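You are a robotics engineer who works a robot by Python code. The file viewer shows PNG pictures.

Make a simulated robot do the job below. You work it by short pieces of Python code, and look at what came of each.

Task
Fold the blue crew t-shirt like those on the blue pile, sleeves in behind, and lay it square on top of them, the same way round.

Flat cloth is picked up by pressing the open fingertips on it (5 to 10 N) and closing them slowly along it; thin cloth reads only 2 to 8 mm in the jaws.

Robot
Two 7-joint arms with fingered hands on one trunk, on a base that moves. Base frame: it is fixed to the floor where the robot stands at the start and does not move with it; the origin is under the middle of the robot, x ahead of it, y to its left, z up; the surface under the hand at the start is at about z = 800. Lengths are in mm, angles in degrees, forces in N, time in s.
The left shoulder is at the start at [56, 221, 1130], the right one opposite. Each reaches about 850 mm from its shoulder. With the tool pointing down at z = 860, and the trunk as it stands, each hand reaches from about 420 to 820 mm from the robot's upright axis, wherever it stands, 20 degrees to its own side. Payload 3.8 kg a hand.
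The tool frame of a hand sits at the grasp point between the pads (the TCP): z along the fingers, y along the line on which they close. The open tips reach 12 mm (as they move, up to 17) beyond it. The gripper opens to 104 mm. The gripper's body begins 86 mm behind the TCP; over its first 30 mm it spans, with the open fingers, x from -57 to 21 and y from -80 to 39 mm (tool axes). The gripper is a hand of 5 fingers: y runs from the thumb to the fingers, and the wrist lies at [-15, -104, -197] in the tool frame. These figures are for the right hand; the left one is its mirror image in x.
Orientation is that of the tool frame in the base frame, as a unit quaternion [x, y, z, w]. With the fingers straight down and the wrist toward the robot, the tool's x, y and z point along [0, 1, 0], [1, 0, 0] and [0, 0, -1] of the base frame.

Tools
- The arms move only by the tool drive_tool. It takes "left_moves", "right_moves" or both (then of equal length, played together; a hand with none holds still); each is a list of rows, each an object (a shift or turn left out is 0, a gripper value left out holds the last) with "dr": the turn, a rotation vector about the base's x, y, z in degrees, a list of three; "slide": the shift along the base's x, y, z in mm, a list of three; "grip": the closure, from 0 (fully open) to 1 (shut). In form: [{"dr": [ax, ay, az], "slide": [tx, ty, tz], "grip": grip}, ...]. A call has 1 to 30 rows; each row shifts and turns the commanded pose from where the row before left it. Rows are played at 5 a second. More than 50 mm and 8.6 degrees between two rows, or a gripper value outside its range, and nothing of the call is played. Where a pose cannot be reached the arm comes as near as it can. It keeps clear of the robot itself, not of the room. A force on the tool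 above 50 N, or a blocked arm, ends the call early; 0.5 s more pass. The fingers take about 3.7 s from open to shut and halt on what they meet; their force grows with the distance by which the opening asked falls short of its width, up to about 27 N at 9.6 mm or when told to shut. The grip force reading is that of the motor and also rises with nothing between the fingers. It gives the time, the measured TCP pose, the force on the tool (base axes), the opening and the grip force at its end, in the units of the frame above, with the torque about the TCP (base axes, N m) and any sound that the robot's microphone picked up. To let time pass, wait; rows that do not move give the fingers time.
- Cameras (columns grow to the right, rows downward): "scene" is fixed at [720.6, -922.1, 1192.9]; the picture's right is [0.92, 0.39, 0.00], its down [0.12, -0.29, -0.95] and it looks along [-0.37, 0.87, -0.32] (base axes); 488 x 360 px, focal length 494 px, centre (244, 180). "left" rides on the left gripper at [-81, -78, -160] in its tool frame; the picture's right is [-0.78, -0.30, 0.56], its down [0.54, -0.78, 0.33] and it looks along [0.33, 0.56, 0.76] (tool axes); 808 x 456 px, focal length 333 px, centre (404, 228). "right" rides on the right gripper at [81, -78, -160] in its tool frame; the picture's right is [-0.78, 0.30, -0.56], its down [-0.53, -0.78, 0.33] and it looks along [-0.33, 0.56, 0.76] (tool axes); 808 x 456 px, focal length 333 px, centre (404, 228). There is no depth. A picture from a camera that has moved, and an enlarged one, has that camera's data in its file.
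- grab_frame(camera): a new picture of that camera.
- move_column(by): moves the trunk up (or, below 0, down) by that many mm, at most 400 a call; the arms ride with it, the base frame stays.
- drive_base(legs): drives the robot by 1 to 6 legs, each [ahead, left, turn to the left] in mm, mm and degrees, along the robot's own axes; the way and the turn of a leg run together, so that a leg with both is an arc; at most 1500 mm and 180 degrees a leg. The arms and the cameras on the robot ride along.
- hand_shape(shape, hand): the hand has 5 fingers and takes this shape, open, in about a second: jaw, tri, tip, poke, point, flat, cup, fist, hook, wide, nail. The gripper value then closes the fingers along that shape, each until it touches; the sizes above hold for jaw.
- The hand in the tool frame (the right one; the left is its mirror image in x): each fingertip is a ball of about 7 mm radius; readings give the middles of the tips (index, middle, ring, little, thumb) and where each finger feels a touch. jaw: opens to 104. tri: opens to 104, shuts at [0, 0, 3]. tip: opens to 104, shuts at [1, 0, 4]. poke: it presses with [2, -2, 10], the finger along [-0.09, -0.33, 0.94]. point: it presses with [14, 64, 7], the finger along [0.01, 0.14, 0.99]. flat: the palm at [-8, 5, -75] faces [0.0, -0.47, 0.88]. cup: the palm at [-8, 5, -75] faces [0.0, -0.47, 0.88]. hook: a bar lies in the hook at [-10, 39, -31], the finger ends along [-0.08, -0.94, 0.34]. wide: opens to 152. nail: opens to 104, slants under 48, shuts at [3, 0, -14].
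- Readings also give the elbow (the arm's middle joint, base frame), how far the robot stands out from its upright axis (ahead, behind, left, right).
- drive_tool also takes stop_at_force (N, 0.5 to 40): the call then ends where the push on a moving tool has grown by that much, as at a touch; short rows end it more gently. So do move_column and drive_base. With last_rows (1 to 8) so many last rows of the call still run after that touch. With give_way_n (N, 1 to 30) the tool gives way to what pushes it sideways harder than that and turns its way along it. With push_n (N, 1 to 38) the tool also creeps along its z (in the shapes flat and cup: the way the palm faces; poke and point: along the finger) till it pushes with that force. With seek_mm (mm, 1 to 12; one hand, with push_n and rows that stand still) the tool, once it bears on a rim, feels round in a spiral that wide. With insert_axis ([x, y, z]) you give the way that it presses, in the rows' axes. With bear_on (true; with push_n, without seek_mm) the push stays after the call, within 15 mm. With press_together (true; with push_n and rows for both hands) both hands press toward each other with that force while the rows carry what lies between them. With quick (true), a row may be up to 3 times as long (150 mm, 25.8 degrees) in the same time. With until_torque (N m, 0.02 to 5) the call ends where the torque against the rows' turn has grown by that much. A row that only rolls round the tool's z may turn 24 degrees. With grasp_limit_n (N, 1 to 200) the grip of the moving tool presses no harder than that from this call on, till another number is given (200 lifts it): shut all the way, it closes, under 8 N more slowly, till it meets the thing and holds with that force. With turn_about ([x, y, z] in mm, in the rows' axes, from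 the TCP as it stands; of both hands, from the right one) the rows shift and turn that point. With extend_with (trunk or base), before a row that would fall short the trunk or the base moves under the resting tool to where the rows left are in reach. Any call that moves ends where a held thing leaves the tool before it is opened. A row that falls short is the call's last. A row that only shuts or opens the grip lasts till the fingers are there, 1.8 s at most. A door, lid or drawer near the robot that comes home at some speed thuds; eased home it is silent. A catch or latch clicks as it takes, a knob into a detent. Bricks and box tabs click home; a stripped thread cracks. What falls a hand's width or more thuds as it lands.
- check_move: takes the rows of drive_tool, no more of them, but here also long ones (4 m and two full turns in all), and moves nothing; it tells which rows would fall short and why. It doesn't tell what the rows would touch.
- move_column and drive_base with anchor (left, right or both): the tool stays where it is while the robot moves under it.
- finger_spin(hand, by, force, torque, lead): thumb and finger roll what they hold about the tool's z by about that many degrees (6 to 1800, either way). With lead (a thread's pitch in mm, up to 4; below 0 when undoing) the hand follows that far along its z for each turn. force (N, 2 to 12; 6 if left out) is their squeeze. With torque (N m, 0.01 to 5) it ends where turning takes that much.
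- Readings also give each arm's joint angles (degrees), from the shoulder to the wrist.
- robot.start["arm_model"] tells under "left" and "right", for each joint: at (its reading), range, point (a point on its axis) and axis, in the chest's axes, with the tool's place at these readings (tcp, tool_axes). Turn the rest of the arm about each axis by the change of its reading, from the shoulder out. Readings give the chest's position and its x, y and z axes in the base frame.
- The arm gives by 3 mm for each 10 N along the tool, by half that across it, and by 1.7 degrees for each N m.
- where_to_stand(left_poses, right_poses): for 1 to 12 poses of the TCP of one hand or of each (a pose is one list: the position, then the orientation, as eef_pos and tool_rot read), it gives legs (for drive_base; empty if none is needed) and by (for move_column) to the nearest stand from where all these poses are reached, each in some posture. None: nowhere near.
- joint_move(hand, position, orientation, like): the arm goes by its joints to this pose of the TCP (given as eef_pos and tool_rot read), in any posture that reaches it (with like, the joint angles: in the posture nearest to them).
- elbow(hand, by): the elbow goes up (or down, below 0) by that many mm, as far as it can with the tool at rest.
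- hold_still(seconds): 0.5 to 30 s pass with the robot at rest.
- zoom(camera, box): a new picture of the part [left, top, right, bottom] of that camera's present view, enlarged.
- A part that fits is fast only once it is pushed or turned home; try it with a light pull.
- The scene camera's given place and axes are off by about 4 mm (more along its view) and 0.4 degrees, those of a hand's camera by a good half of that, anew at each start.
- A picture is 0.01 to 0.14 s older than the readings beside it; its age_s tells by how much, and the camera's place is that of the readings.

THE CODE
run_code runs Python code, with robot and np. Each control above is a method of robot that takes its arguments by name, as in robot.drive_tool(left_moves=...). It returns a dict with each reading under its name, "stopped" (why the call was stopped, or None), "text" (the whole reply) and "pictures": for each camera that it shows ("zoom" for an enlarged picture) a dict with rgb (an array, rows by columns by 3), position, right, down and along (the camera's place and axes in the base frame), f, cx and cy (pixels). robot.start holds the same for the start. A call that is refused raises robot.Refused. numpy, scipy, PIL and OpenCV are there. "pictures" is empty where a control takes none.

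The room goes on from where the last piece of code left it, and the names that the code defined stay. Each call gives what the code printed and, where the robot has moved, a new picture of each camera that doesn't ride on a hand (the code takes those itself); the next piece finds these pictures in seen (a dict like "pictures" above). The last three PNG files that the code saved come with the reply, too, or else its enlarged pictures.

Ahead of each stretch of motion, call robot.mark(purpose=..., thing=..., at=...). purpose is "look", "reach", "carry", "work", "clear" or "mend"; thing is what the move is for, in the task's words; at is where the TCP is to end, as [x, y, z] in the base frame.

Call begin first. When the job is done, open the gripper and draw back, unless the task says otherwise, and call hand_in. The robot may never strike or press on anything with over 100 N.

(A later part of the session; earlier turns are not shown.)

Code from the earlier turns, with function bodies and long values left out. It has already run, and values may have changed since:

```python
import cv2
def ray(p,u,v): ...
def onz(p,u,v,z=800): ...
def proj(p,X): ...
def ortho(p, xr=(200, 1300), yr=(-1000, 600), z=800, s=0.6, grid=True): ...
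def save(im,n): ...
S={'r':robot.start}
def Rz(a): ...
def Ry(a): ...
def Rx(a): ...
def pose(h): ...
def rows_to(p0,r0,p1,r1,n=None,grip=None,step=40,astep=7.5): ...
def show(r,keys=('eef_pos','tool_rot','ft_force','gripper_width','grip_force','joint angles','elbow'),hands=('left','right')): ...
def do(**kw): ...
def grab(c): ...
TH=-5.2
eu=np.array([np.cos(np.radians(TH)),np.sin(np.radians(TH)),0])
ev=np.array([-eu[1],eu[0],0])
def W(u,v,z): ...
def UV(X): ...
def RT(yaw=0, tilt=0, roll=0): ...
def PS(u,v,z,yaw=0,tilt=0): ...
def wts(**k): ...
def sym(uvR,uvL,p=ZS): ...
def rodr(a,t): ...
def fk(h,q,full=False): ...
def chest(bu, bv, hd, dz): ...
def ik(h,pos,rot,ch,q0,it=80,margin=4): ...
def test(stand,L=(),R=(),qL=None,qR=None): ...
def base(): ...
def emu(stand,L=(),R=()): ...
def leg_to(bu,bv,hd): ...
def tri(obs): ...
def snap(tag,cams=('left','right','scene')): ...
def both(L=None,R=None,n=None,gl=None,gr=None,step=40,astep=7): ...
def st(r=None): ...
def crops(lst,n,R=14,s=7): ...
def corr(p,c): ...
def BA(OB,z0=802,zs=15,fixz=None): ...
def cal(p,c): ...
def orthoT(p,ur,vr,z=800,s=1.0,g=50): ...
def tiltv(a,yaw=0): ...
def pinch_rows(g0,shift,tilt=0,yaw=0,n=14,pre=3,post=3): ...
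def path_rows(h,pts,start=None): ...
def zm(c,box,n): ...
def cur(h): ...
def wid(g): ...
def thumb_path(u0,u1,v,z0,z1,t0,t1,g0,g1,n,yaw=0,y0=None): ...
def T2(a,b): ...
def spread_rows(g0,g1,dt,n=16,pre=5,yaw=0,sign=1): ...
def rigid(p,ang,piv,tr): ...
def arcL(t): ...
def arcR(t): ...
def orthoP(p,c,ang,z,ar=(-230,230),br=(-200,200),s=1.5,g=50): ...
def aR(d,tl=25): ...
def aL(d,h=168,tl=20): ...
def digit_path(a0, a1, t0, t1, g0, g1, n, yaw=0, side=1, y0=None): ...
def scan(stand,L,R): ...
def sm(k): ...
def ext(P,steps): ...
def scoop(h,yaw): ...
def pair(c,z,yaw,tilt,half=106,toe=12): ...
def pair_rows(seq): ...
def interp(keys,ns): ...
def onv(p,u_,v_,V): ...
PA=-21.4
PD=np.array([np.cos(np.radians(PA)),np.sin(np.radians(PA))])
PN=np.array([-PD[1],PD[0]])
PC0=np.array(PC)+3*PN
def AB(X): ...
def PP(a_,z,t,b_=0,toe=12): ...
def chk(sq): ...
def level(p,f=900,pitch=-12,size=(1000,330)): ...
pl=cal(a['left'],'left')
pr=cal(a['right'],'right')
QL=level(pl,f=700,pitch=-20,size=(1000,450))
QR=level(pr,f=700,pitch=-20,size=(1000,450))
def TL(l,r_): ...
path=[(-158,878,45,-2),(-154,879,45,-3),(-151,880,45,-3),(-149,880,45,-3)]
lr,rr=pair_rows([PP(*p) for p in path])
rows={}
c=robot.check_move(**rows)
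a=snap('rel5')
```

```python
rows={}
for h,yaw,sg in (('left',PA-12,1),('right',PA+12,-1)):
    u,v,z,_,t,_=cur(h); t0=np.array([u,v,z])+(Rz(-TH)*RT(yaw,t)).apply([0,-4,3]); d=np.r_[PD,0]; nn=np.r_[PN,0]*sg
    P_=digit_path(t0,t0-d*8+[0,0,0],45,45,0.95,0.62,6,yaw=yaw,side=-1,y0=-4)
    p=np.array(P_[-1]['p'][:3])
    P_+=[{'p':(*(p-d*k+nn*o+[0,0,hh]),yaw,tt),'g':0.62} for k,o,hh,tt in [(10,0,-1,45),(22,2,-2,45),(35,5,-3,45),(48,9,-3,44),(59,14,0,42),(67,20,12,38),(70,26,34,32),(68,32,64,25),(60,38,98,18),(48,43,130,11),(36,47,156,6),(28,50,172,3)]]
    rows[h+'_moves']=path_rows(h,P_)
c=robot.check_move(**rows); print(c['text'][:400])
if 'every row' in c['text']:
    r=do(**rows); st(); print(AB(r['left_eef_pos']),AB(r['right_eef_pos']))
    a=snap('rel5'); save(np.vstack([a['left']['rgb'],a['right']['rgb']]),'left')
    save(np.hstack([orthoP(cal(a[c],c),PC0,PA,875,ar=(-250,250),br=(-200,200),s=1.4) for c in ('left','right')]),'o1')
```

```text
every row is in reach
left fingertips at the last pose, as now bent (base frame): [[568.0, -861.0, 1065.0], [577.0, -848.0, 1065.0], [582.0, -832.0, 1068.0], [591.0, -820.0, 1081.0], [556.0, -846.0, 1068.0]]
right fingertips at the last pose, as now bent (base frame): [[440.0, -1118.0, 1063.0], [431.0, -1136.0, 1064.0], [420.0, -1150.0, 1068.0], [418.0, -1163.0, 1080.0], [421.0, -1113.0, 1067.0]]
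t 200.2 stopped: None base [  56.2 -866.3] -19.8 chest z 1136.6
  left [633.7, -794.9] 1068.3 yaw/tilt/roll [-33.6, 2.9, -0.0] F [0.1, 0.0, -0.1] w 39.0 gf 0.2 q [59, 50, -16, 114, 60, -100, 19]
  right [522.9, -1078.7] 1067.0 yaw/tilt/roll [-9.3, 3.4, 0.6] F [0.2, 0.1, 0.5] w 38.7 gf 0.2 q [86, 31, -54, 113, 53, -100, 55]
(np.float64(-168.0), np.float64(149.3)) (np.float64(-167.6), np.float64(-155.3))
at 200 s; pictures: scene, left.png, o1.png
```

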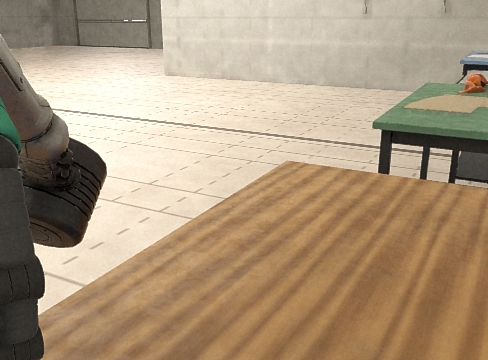

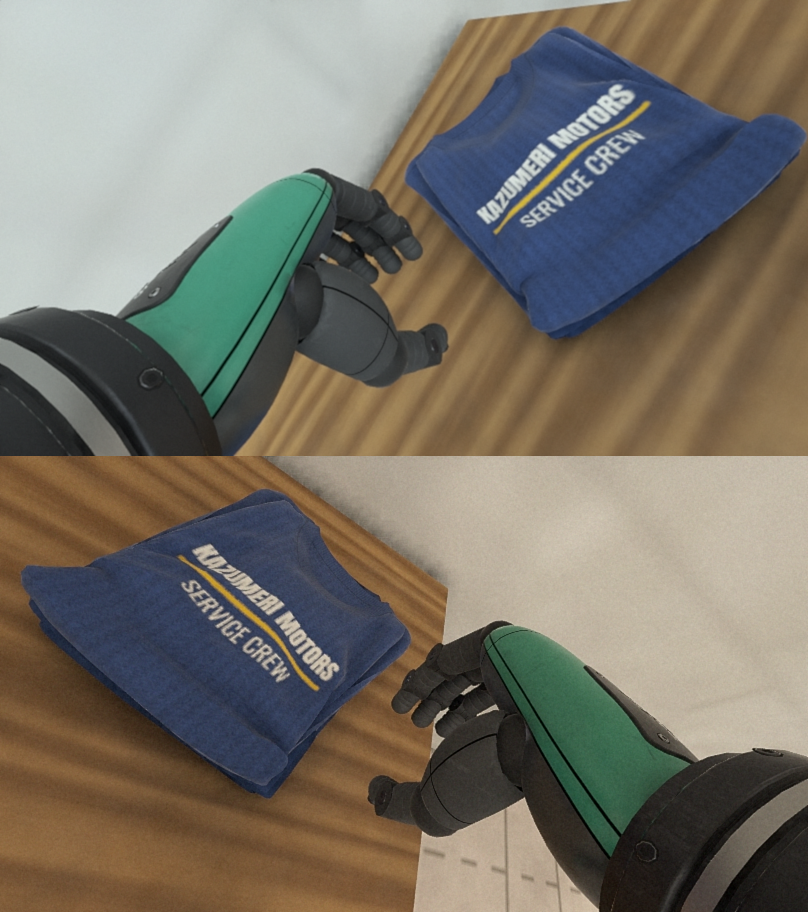

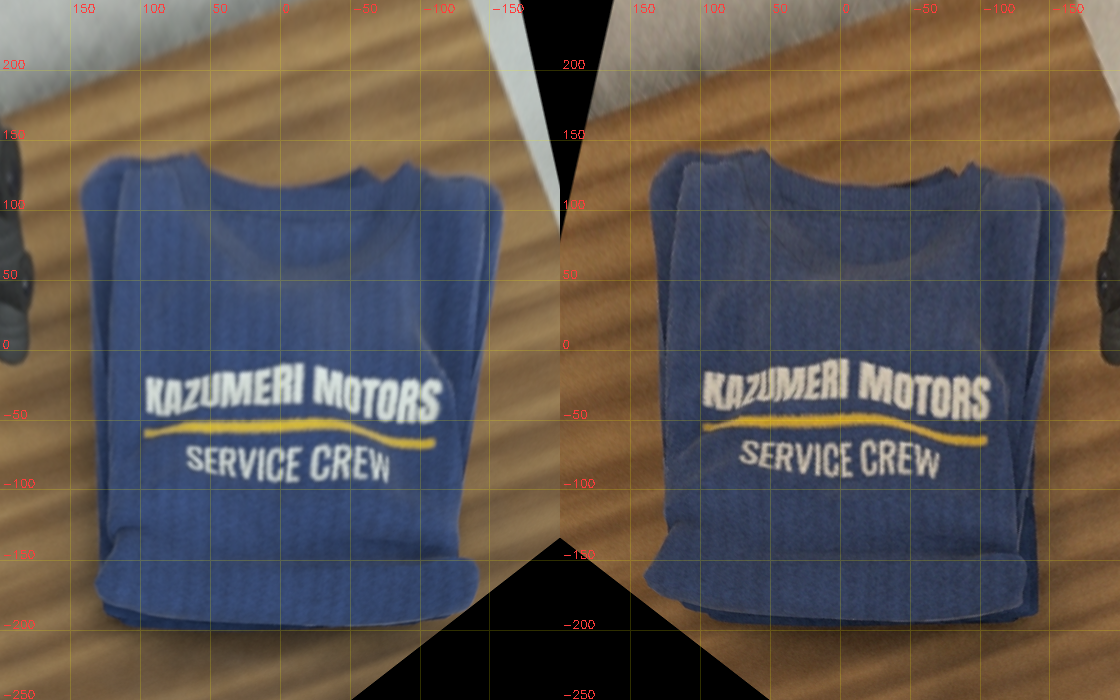

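```python
ZL=zm('left',[380,10,808,350],'z1'); ZR=zm('right',[0,20,430,350],'z2')
pl=cal(ZL,'left'); pr=cal(ZR,'right')
def raw(p,z,s=1.0,ar=(-230,220),br=(-190,190)):
    ea=np.r_[PD[0]*eu[:2]+PD[1]*ev[:2],0]; eb=np.array([-ea[1],ea[0],0]); C=W(*PC0,z)
    A,B=np.meshgrid(ar[1]-np.arange(int((ar[1]-ar[0])*s))/s,br[1]-np.arange(int((br[1]-br[0])*s))/s,indexing='ij')
    uv,w=proj(p,C+A[...,None]*ea+B[...,None]*eb)
    return cv2.remap(np.ascontiguousarray(p['rgb']),uv[...,0].astype('f4'),uv[...,1].astype('f4'),cv2.INTER_LINEAR)
def hmap(pl,pr,da=0):
    zs=np.arange(790,925,2.5); sc=[]
    for z in zs:
        I=[]
        for p,o in ((pl,0),(pr,da)):
            g=np.log(raw(p,z,ar=(-230+o,220+o)).astype('f4').mean(2)+5); g=cv2.GaussianBlur(g,(0,0),1.2); I.append(g-cv2.GaussianBlur(g,(0,0),6))
        G=lambda x: cv2.GaussianBlur(x,(0,0),7)
        sc.append(G(I[0]*I[1])/np.sqrt(G(I[0]**2)*G(I[1]**2)+1e-9))
    sc=np.array(sc); return zs[sc.argmax(0)],sc.max(0)
best=max([(hmap(pl,pr,d)[1][100:400,70:310].mean(),d) for d in (-2,0,1,2,3,4,5)]); print(best)
Hm,Cf=hmap(pl,pr,best[1])
im=cv2.applyColorMap(np.clip((Hm-790)/130*255,0,255).astype('u1'),cv2.COLORMAP_TURBO)[...,::-1].copy(); im[Cf<0.45]=0
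save(cv2.resize(np.hstack([im,raw(pr,878)]),None,fx=1.6,fy=1.6),'o1')
for A in range(140,-200,-20): print(A,[int(Hm[220-A,190-B]) if Cf[220-A,190-B]>0.45 else 0 for B in range(120,-140,-30)])
```

```text
(np.float32(0.76056975), 3)
140 [820, 867, 862, 857, 855, 832, 842, 922, 0]
120 [875, 875, 867, 862, 865, 835, 857, 865, 0]
100 [875, 875, 870, 865, 860, 860, 860, 870, 0]
80 [877, 877, 875, 805, 860, 860, 865, 872, 885]
60 [877, 900, 832, 835, 862, 870, 805, 790, 885]
40 [877, 875, 877, 882, 885, 880, 880, 792, 882]
20 [877, 840, 857, 885, 890, 865, 860, 830, 882]
0 [877, 875, 875, 885, 890, 887, 865, 857, 880]
-20 [877, 875, 875, 882, 892, 892, 885, 887, 0]
-40 [877, 875, 877, 885, 892, 892, 882, 885, 0]
-60 [877, 877, 882, 887, 892, 892, 885, 882, 0]
-80 [820, 882, 880, 880, 882, 892, 895, 885, 885]
-100 [0, 865, 882, 880, 880, 890, 892, 887, 0]
-120 [0, 890, 885, 882, 882, 890, 892, 890, 0]
-140 [0, 835, 882, 880, 877, 877, 877, 880, 860]
-160 [840, 792, 792, 790, 790, 790, 885, 890, 867]
-180 [860, 832, 802, 857, 880, 820, 855, 862, 885]
at 200 s; pictures: z1.png, z2.png, o1.png
```

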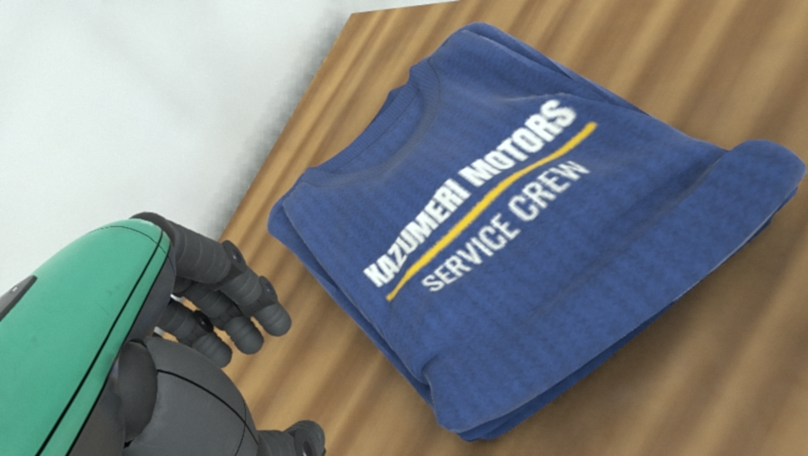

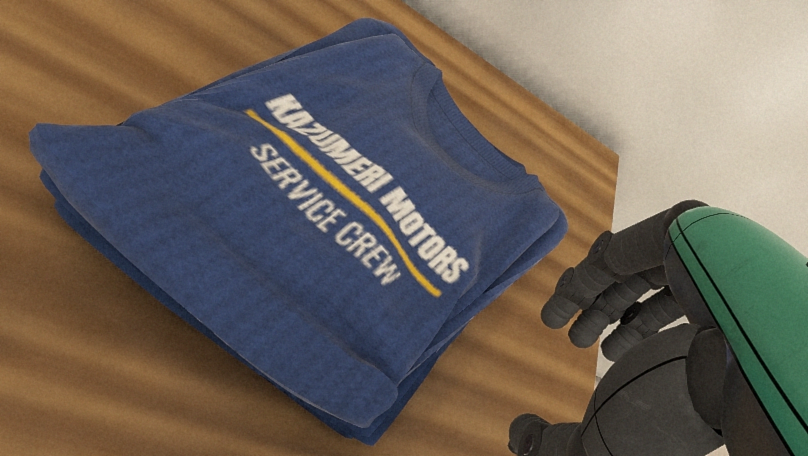

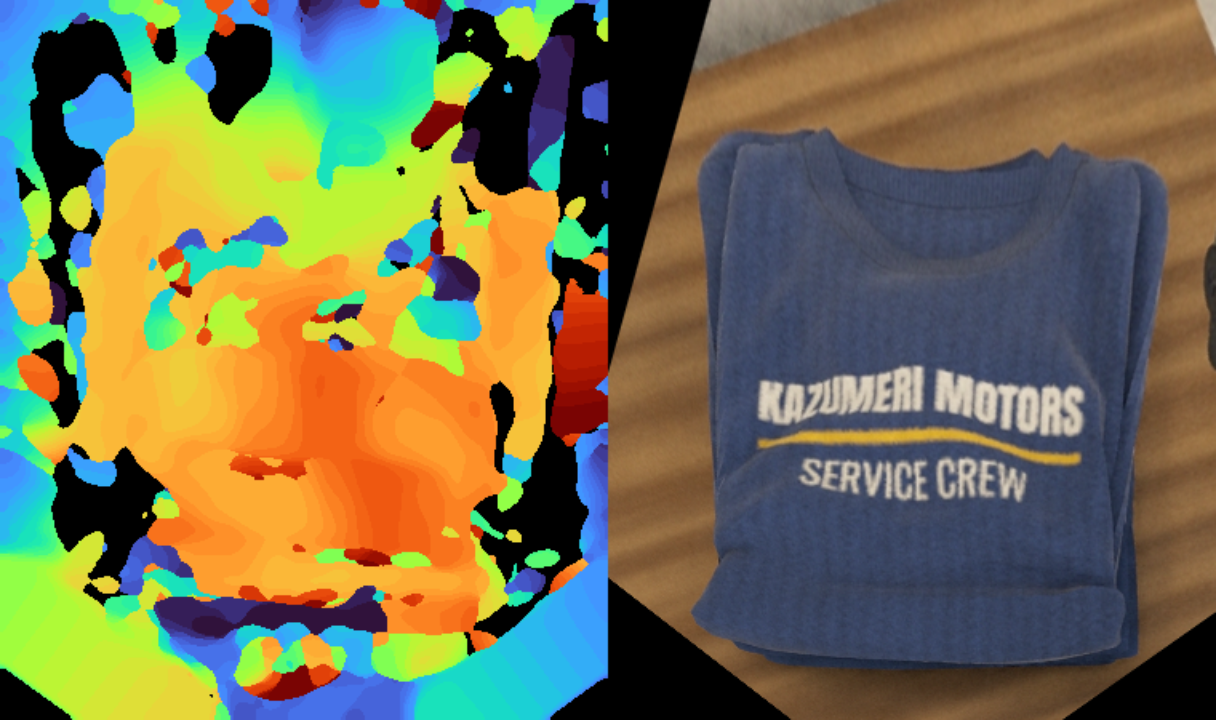

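```python
def TZ(l,r_):
    X,e=tri([(pl,l),(pr,r_)]); return AB(X),X[2],e
print('spine L corner',TZ((447,428),(30,135)))
print('spine R corner',TZ((805,168),(372,426)))
print('lip R top',TZ((752,141),(397,385)))
print('lip L crease',TZ((420,372),(122,125)))
print('collar L',TZ((305,168),(441,70)))
print('collar R',TZ((411,68),(538,175)))
print('pile collar R',TZ((409,81),(524,165)))
print('shoulder L',TZ((282,200),(385,32)))
print('shoulder R',TZ((465,30),(558,209)))
save(np.hstack([cv2.resize(raw(p,890,s=2.0,ar=(-230,-80)),None,fx=1,fy=1) for p in (pl,pr)]),'o1')
```

```text
spine L corner ((np.float64(-173.7), np.float64(128.5)), np.float64(884.8), [[-1.7, -2.1], [-3.3, 1.6]])
spine R corner ((np.float64(-182.0), np.float64(-131.7)), np.float64(879.0), [[-4.6, -2.9], [-3.1, 3.2]])
lip R top ((np.float64(-156.4), np.float64(-124.9)), np.float64(896.8), [[-4.5, -3.3], [-3.3, 3.3]])
lip L crease ((np.float64(-130.9), np.float64(117.1)), np.float64(881.9), [[0.0, -0.0], [0.0, 0.0]])
collar L ((np.float64(160.8), np.float64(61.7)), np.float64(860.5), [[-0.4, -0.5], [-0.4, 0.5]])
collar R ((np.float64(145.3), np.float64(-94.8)), np.float64(865.4), [[-0.9, -1.2], [-1.1, 1.0]])
pile collar R ((np.float64(121.8), np.float64(-76.3)), np.float64(878.3), [[-2.1, -3.0], [-2.6, 2.4]])
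shoulder L ((np.float64(109.6), np.float64(106.1)), np.float64(891.1), [[1.9, 2.0], [2.1, -2.4]])
shoulder R ((np.float64(95.0), np.float64(-134.1)), np.float64(894.3), [[-1.2, -1.7], [-1.4, 1.3]])
at 200 s; pictures: o1.png
```

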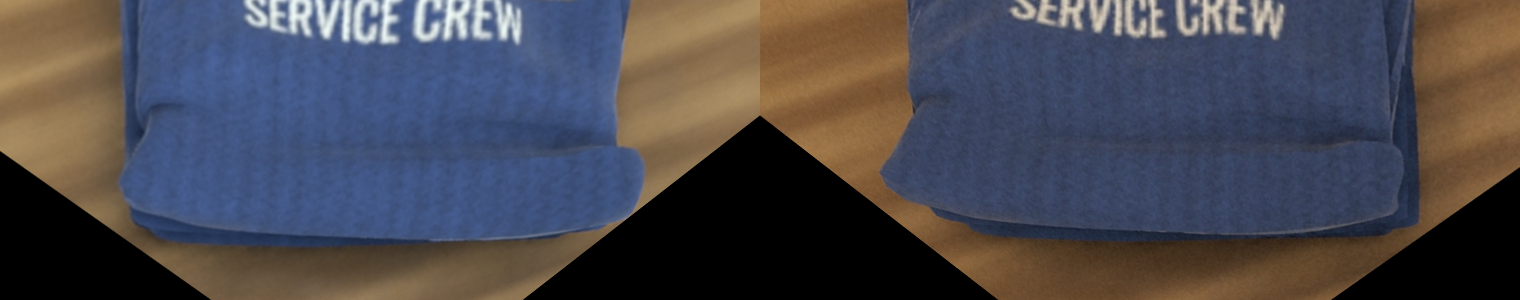

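```python
def HP(a_,b_,z,yaw,t): return (*(PC0+PD*a_+PN*b_),z,PA+yaw,t)
robot.mark(purpose='work',thing='square the blue t-shirt on the blue pile',at=W(*(PC0+PD*80+PN*98),872).tolist())
n=11; ks=np.linspace(0,1,n+1)[1:]; e=[0.35*k+0.65*sm(k) for k in ks]
zz=[1068-(1068-888)*(0.5*k**2+0.5*sm(k)) for k in ks]
Lq=[{'p':HP(-168+(68+168)*min(1,x*1.03),149-57*x,z,-12,3+27*x),'g':0.9} for x,z in zip(e,zz)]
Rq=[{'p':HP(-168+(60+168)*min(1,x*1.03),-155+43*x,z+4,12,3+27*x),'g':0.9} for x,z in zip(e,zz)]
lr=path_rows('left',Lq); rr=path_rows('right',Rq)
c=robot.check_move(left_moves=lr+[{'slide':W(*(PD*22+PN*8),-25).tolist()}],right_moves=rr+[{'slide':W(*(PD*30+PN*8),-25).tolist()}]); print(c['text'][:400])
if 'every row' in c['text']:
    r=do(left_moves=lr,right_moves=rr); st()
    r=do(left_moves=[{'slide':[0,0,0]}]*8,right_moves=[{'slide':[0,0,0]}]*8,push_n=3); st(); print(AB(r['left_eef_pos']),AB(r['right_eef_pos']))
    a=snap('nudge0'); save(np.vstack([a['left']['rgb'],a['right']['rgb']]),'left')
```

```text
every row is in reach
left fingertips at the last pose, as now bent (base frame): [[784.0, -1029.0, 874.0], [794.0, -1015.0, 874.0], [804.0, -1001.0, 876.0], [810.0, -987.0, 889.0], [750.0, -994.0, 847.0]]
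right fingertips at the last pose, as now bent (base frame): [[702.0, -1191.0, 878.0], [698.0, -1208.0, 878.0], [691.0, -1224.0, 881.0], [683.0, -1237.0, 893.0], [654.0, -1185.0, 851.0]]
t 202.9 stopped: None base [  56.2 -866.3] -19.8 chest z 1136.1
  left [832.2, -934.0] 889.1 yaw/tilt/roll [-33.6, 30.0, 0.1] F [0.5, -0.3, 0.1] w 9.1 gf 0.2 q [53, 26, -29, 73, 34, -37, 5]
  right [749.6, -1121.5] 892.1 yaw/tilt/roll [-9.4, 29.7, -0.3] F [0.4, -0.4, 0.8] w 8.6 gf 0.1 q [73, 17, -69, 70, 9, -45, 60]
t 205.0 stopped: None base [  56.2 -866.3] -19.8 chest z 1136.1
  left [835.0, -936.3] 881.9 yaw/tilt/roll [-33.4, 30.0, 0.1] F [-0.1, 0.7, 1.7] w 9.9 gf 0.0 q [53, 25, -29, 71, 34, -36, 5]
  right [753.2, -1121.7] 886.8 yaw/tilt/roll [-9.4, 29.8, -0.2] F [0.4, -0.5, 1.4] w 9.6 gf 0.1 q [72, 16, -69, 68, 9, -44, 60]
(np.float64(71.1), np.float64(91.1)) (np.float64(62.5), np.float64(-111.3))
at 205 s; pictures: scene, left.png
```

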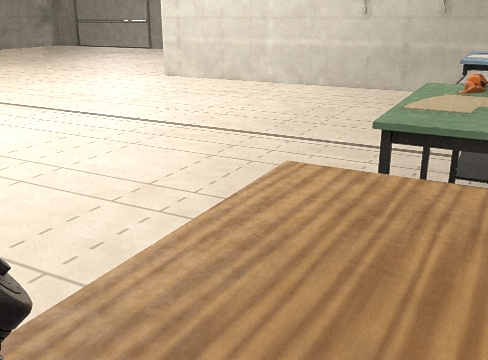

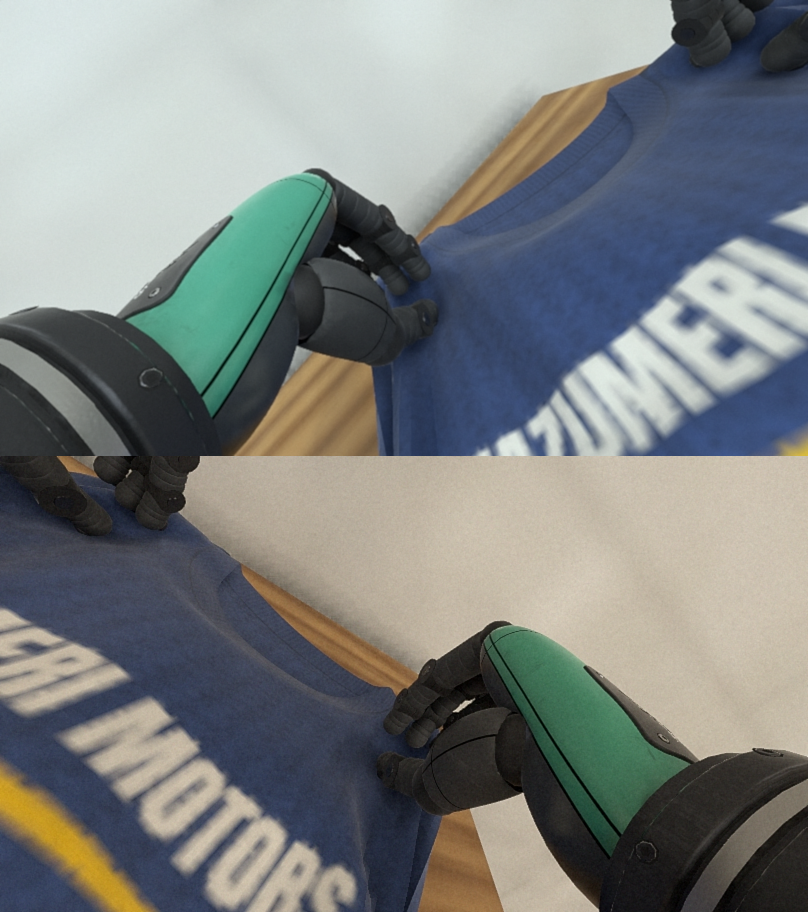

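```python
n=6
lr=[{'slide':[0,0,0]}]*3+[{'slide':W(*((PD*10+PN*8)/n),0).tolist()}]*n+[{'slide':[0,0,0]}]
rr=[{'slide':[0,0,0]}]*3+[{'slide':W(*((PD*19+PN*8)/n),0).tolist()}]*n+[{'slide':[0,0,0]}]
r=do(left_moves=lr,right_moves=rr,push_n=3); st(); print(AB(r['left_eef_pos']),AB(r['right_eef_pos']))
robot.mark(purpose='clear',thing='blue pile',at=W(*(PC0+PD*-165+PN*150),1070).tolist())
rows={}
for h,sg in (('left',1),('right',-1)):
    a0,b0=AB(r[h+'_eef_pos']); z0=r[h+'_eef_pos'][2]; P_=[]
    for k,kz in [(0,0.05),(0.01,0.17),(0.06,0.33),(0.16,0.49),(0.3,0.63),(0.46,0.75),(0.62,0.85),(0.77,0.92),(0.89,0.97),(0.97,0.99),(1,1)]:
        P_.append({'p':HP(a0+(-165-a0)*k,b0+(sg*152-3-b0)*k,z0+(1070-z0)*kz,-12*sg,30-27*k),'g':0.9 if kz<0.3 else 0.0})
    rows[h+'_moves']=path_rows(h,P_)
c=robot.check_move(**rows); print(c['text'][:100])
if 'every row' in c['text']:
    r=do(**rows); st()
    a=snap('final'); ZL=zm('left',[380,10,808,350],'z1'); ZR=zm('right',[0,20,430,350],'z2')
    save(np.hstack([orthoP(cal(p,c),PC0,PA,875,ar=(-250,250),br=(-200,200),s=1.5) for p,c in ((ZL,'left'),(ZR,'right'))]),'o1')
```

```text
t 207.5 stopped: None base [  56.2 -866.3] -19.8 chest z 1136.2
  left [848.8, -934.8] 878.9 yaw/tilt/roll [-33.5, 30.1, 0.2] F [-1.0, -0.7, 2.9] w 7.3 gf 0.7 q [55, 24, -30, 66, 37, -34, 2]
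  right [774.9, -1121.4] 884.4 yaw/tilt/roll [-9.4, 29.7, -0.3] F [-0.1, -0.5, 1.3] w 4.7 gf 0.3 q [74, 11, -69, 59, 10, -40, 58]
(np.float64(83.4), np.float64(97.5)) (np.float64(82.6), np.float64(-103.2))
every row is in reach
left fingertips at the last pose, as now bent (base frame): [[566.0, -860.0, 1
t 210.2 stopped: None base [  56.2 -866.3] -19.8 chest z 1137.2
  left [637.1, -794.8] 1068.0 yaw/tilt/roll [-33.1, 3.0, -0.1] F [0.3, -0.2, 0.2] w 97.0 gf 0.1 q [59, 49, -15, 113, 60, -100, 19]
  right [526.1, -1079.7] 1069.2 yaw/tilt/roll [-9.7, 3.5, 0.0] F [0.3, 0.2, 0.5] w 96.2 gf 0.1 q [86, 30, -54, 112, 52, -101, 54]
at 211 s; pictures: scene, z1.png, z2.png, o1.png
```

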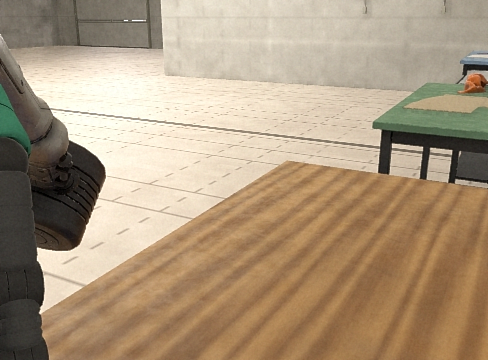

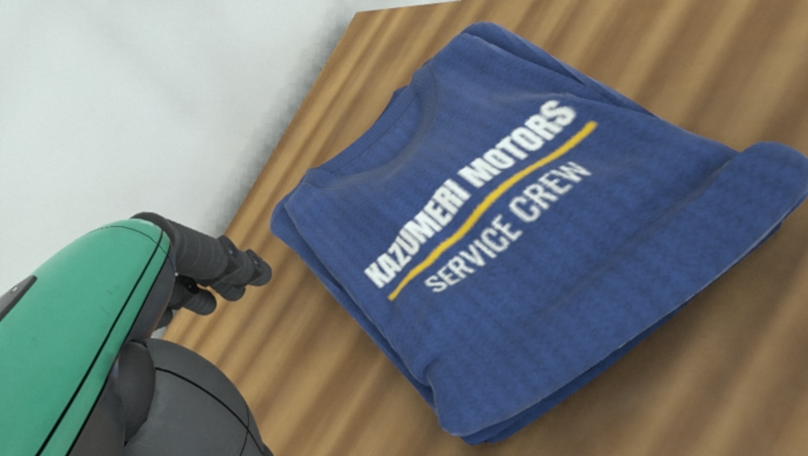

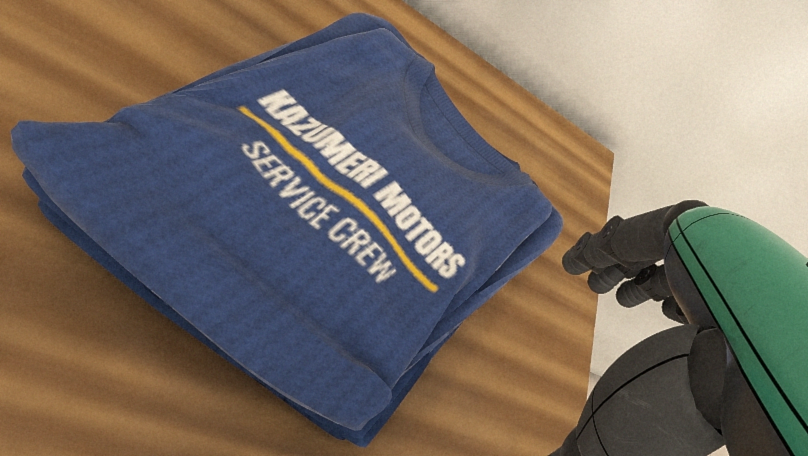

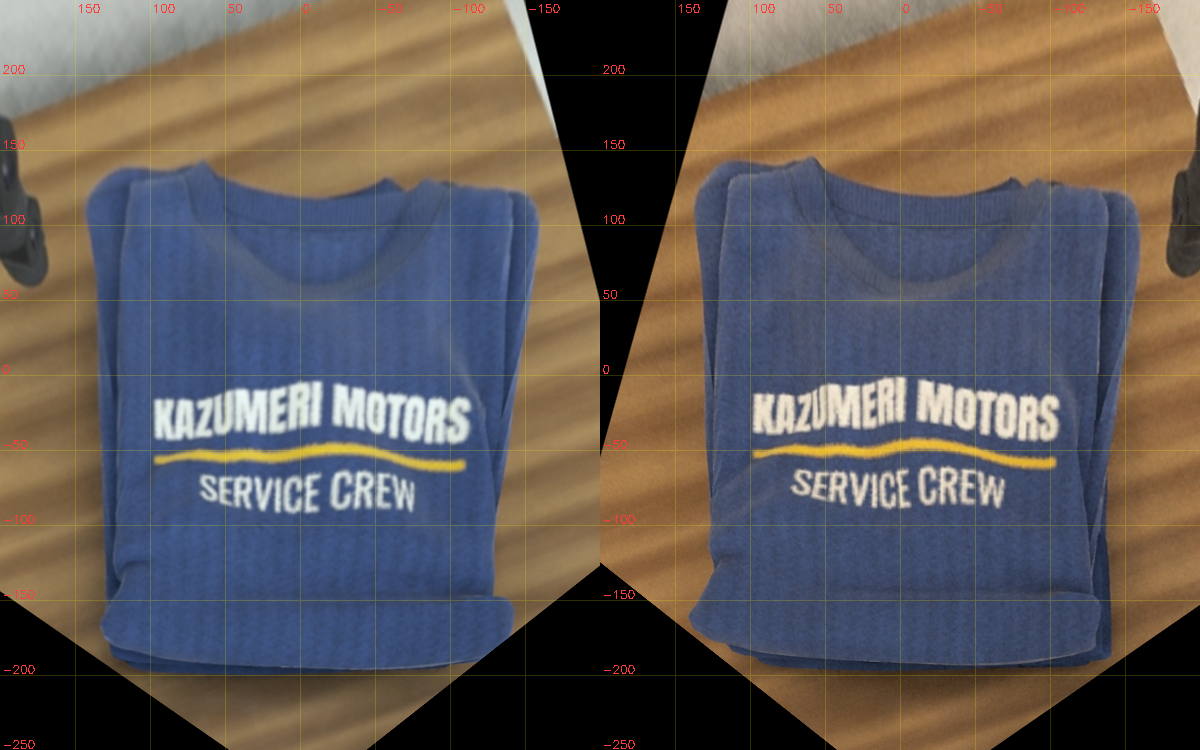

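Request:
hand_in()

```text
Handed in.
```

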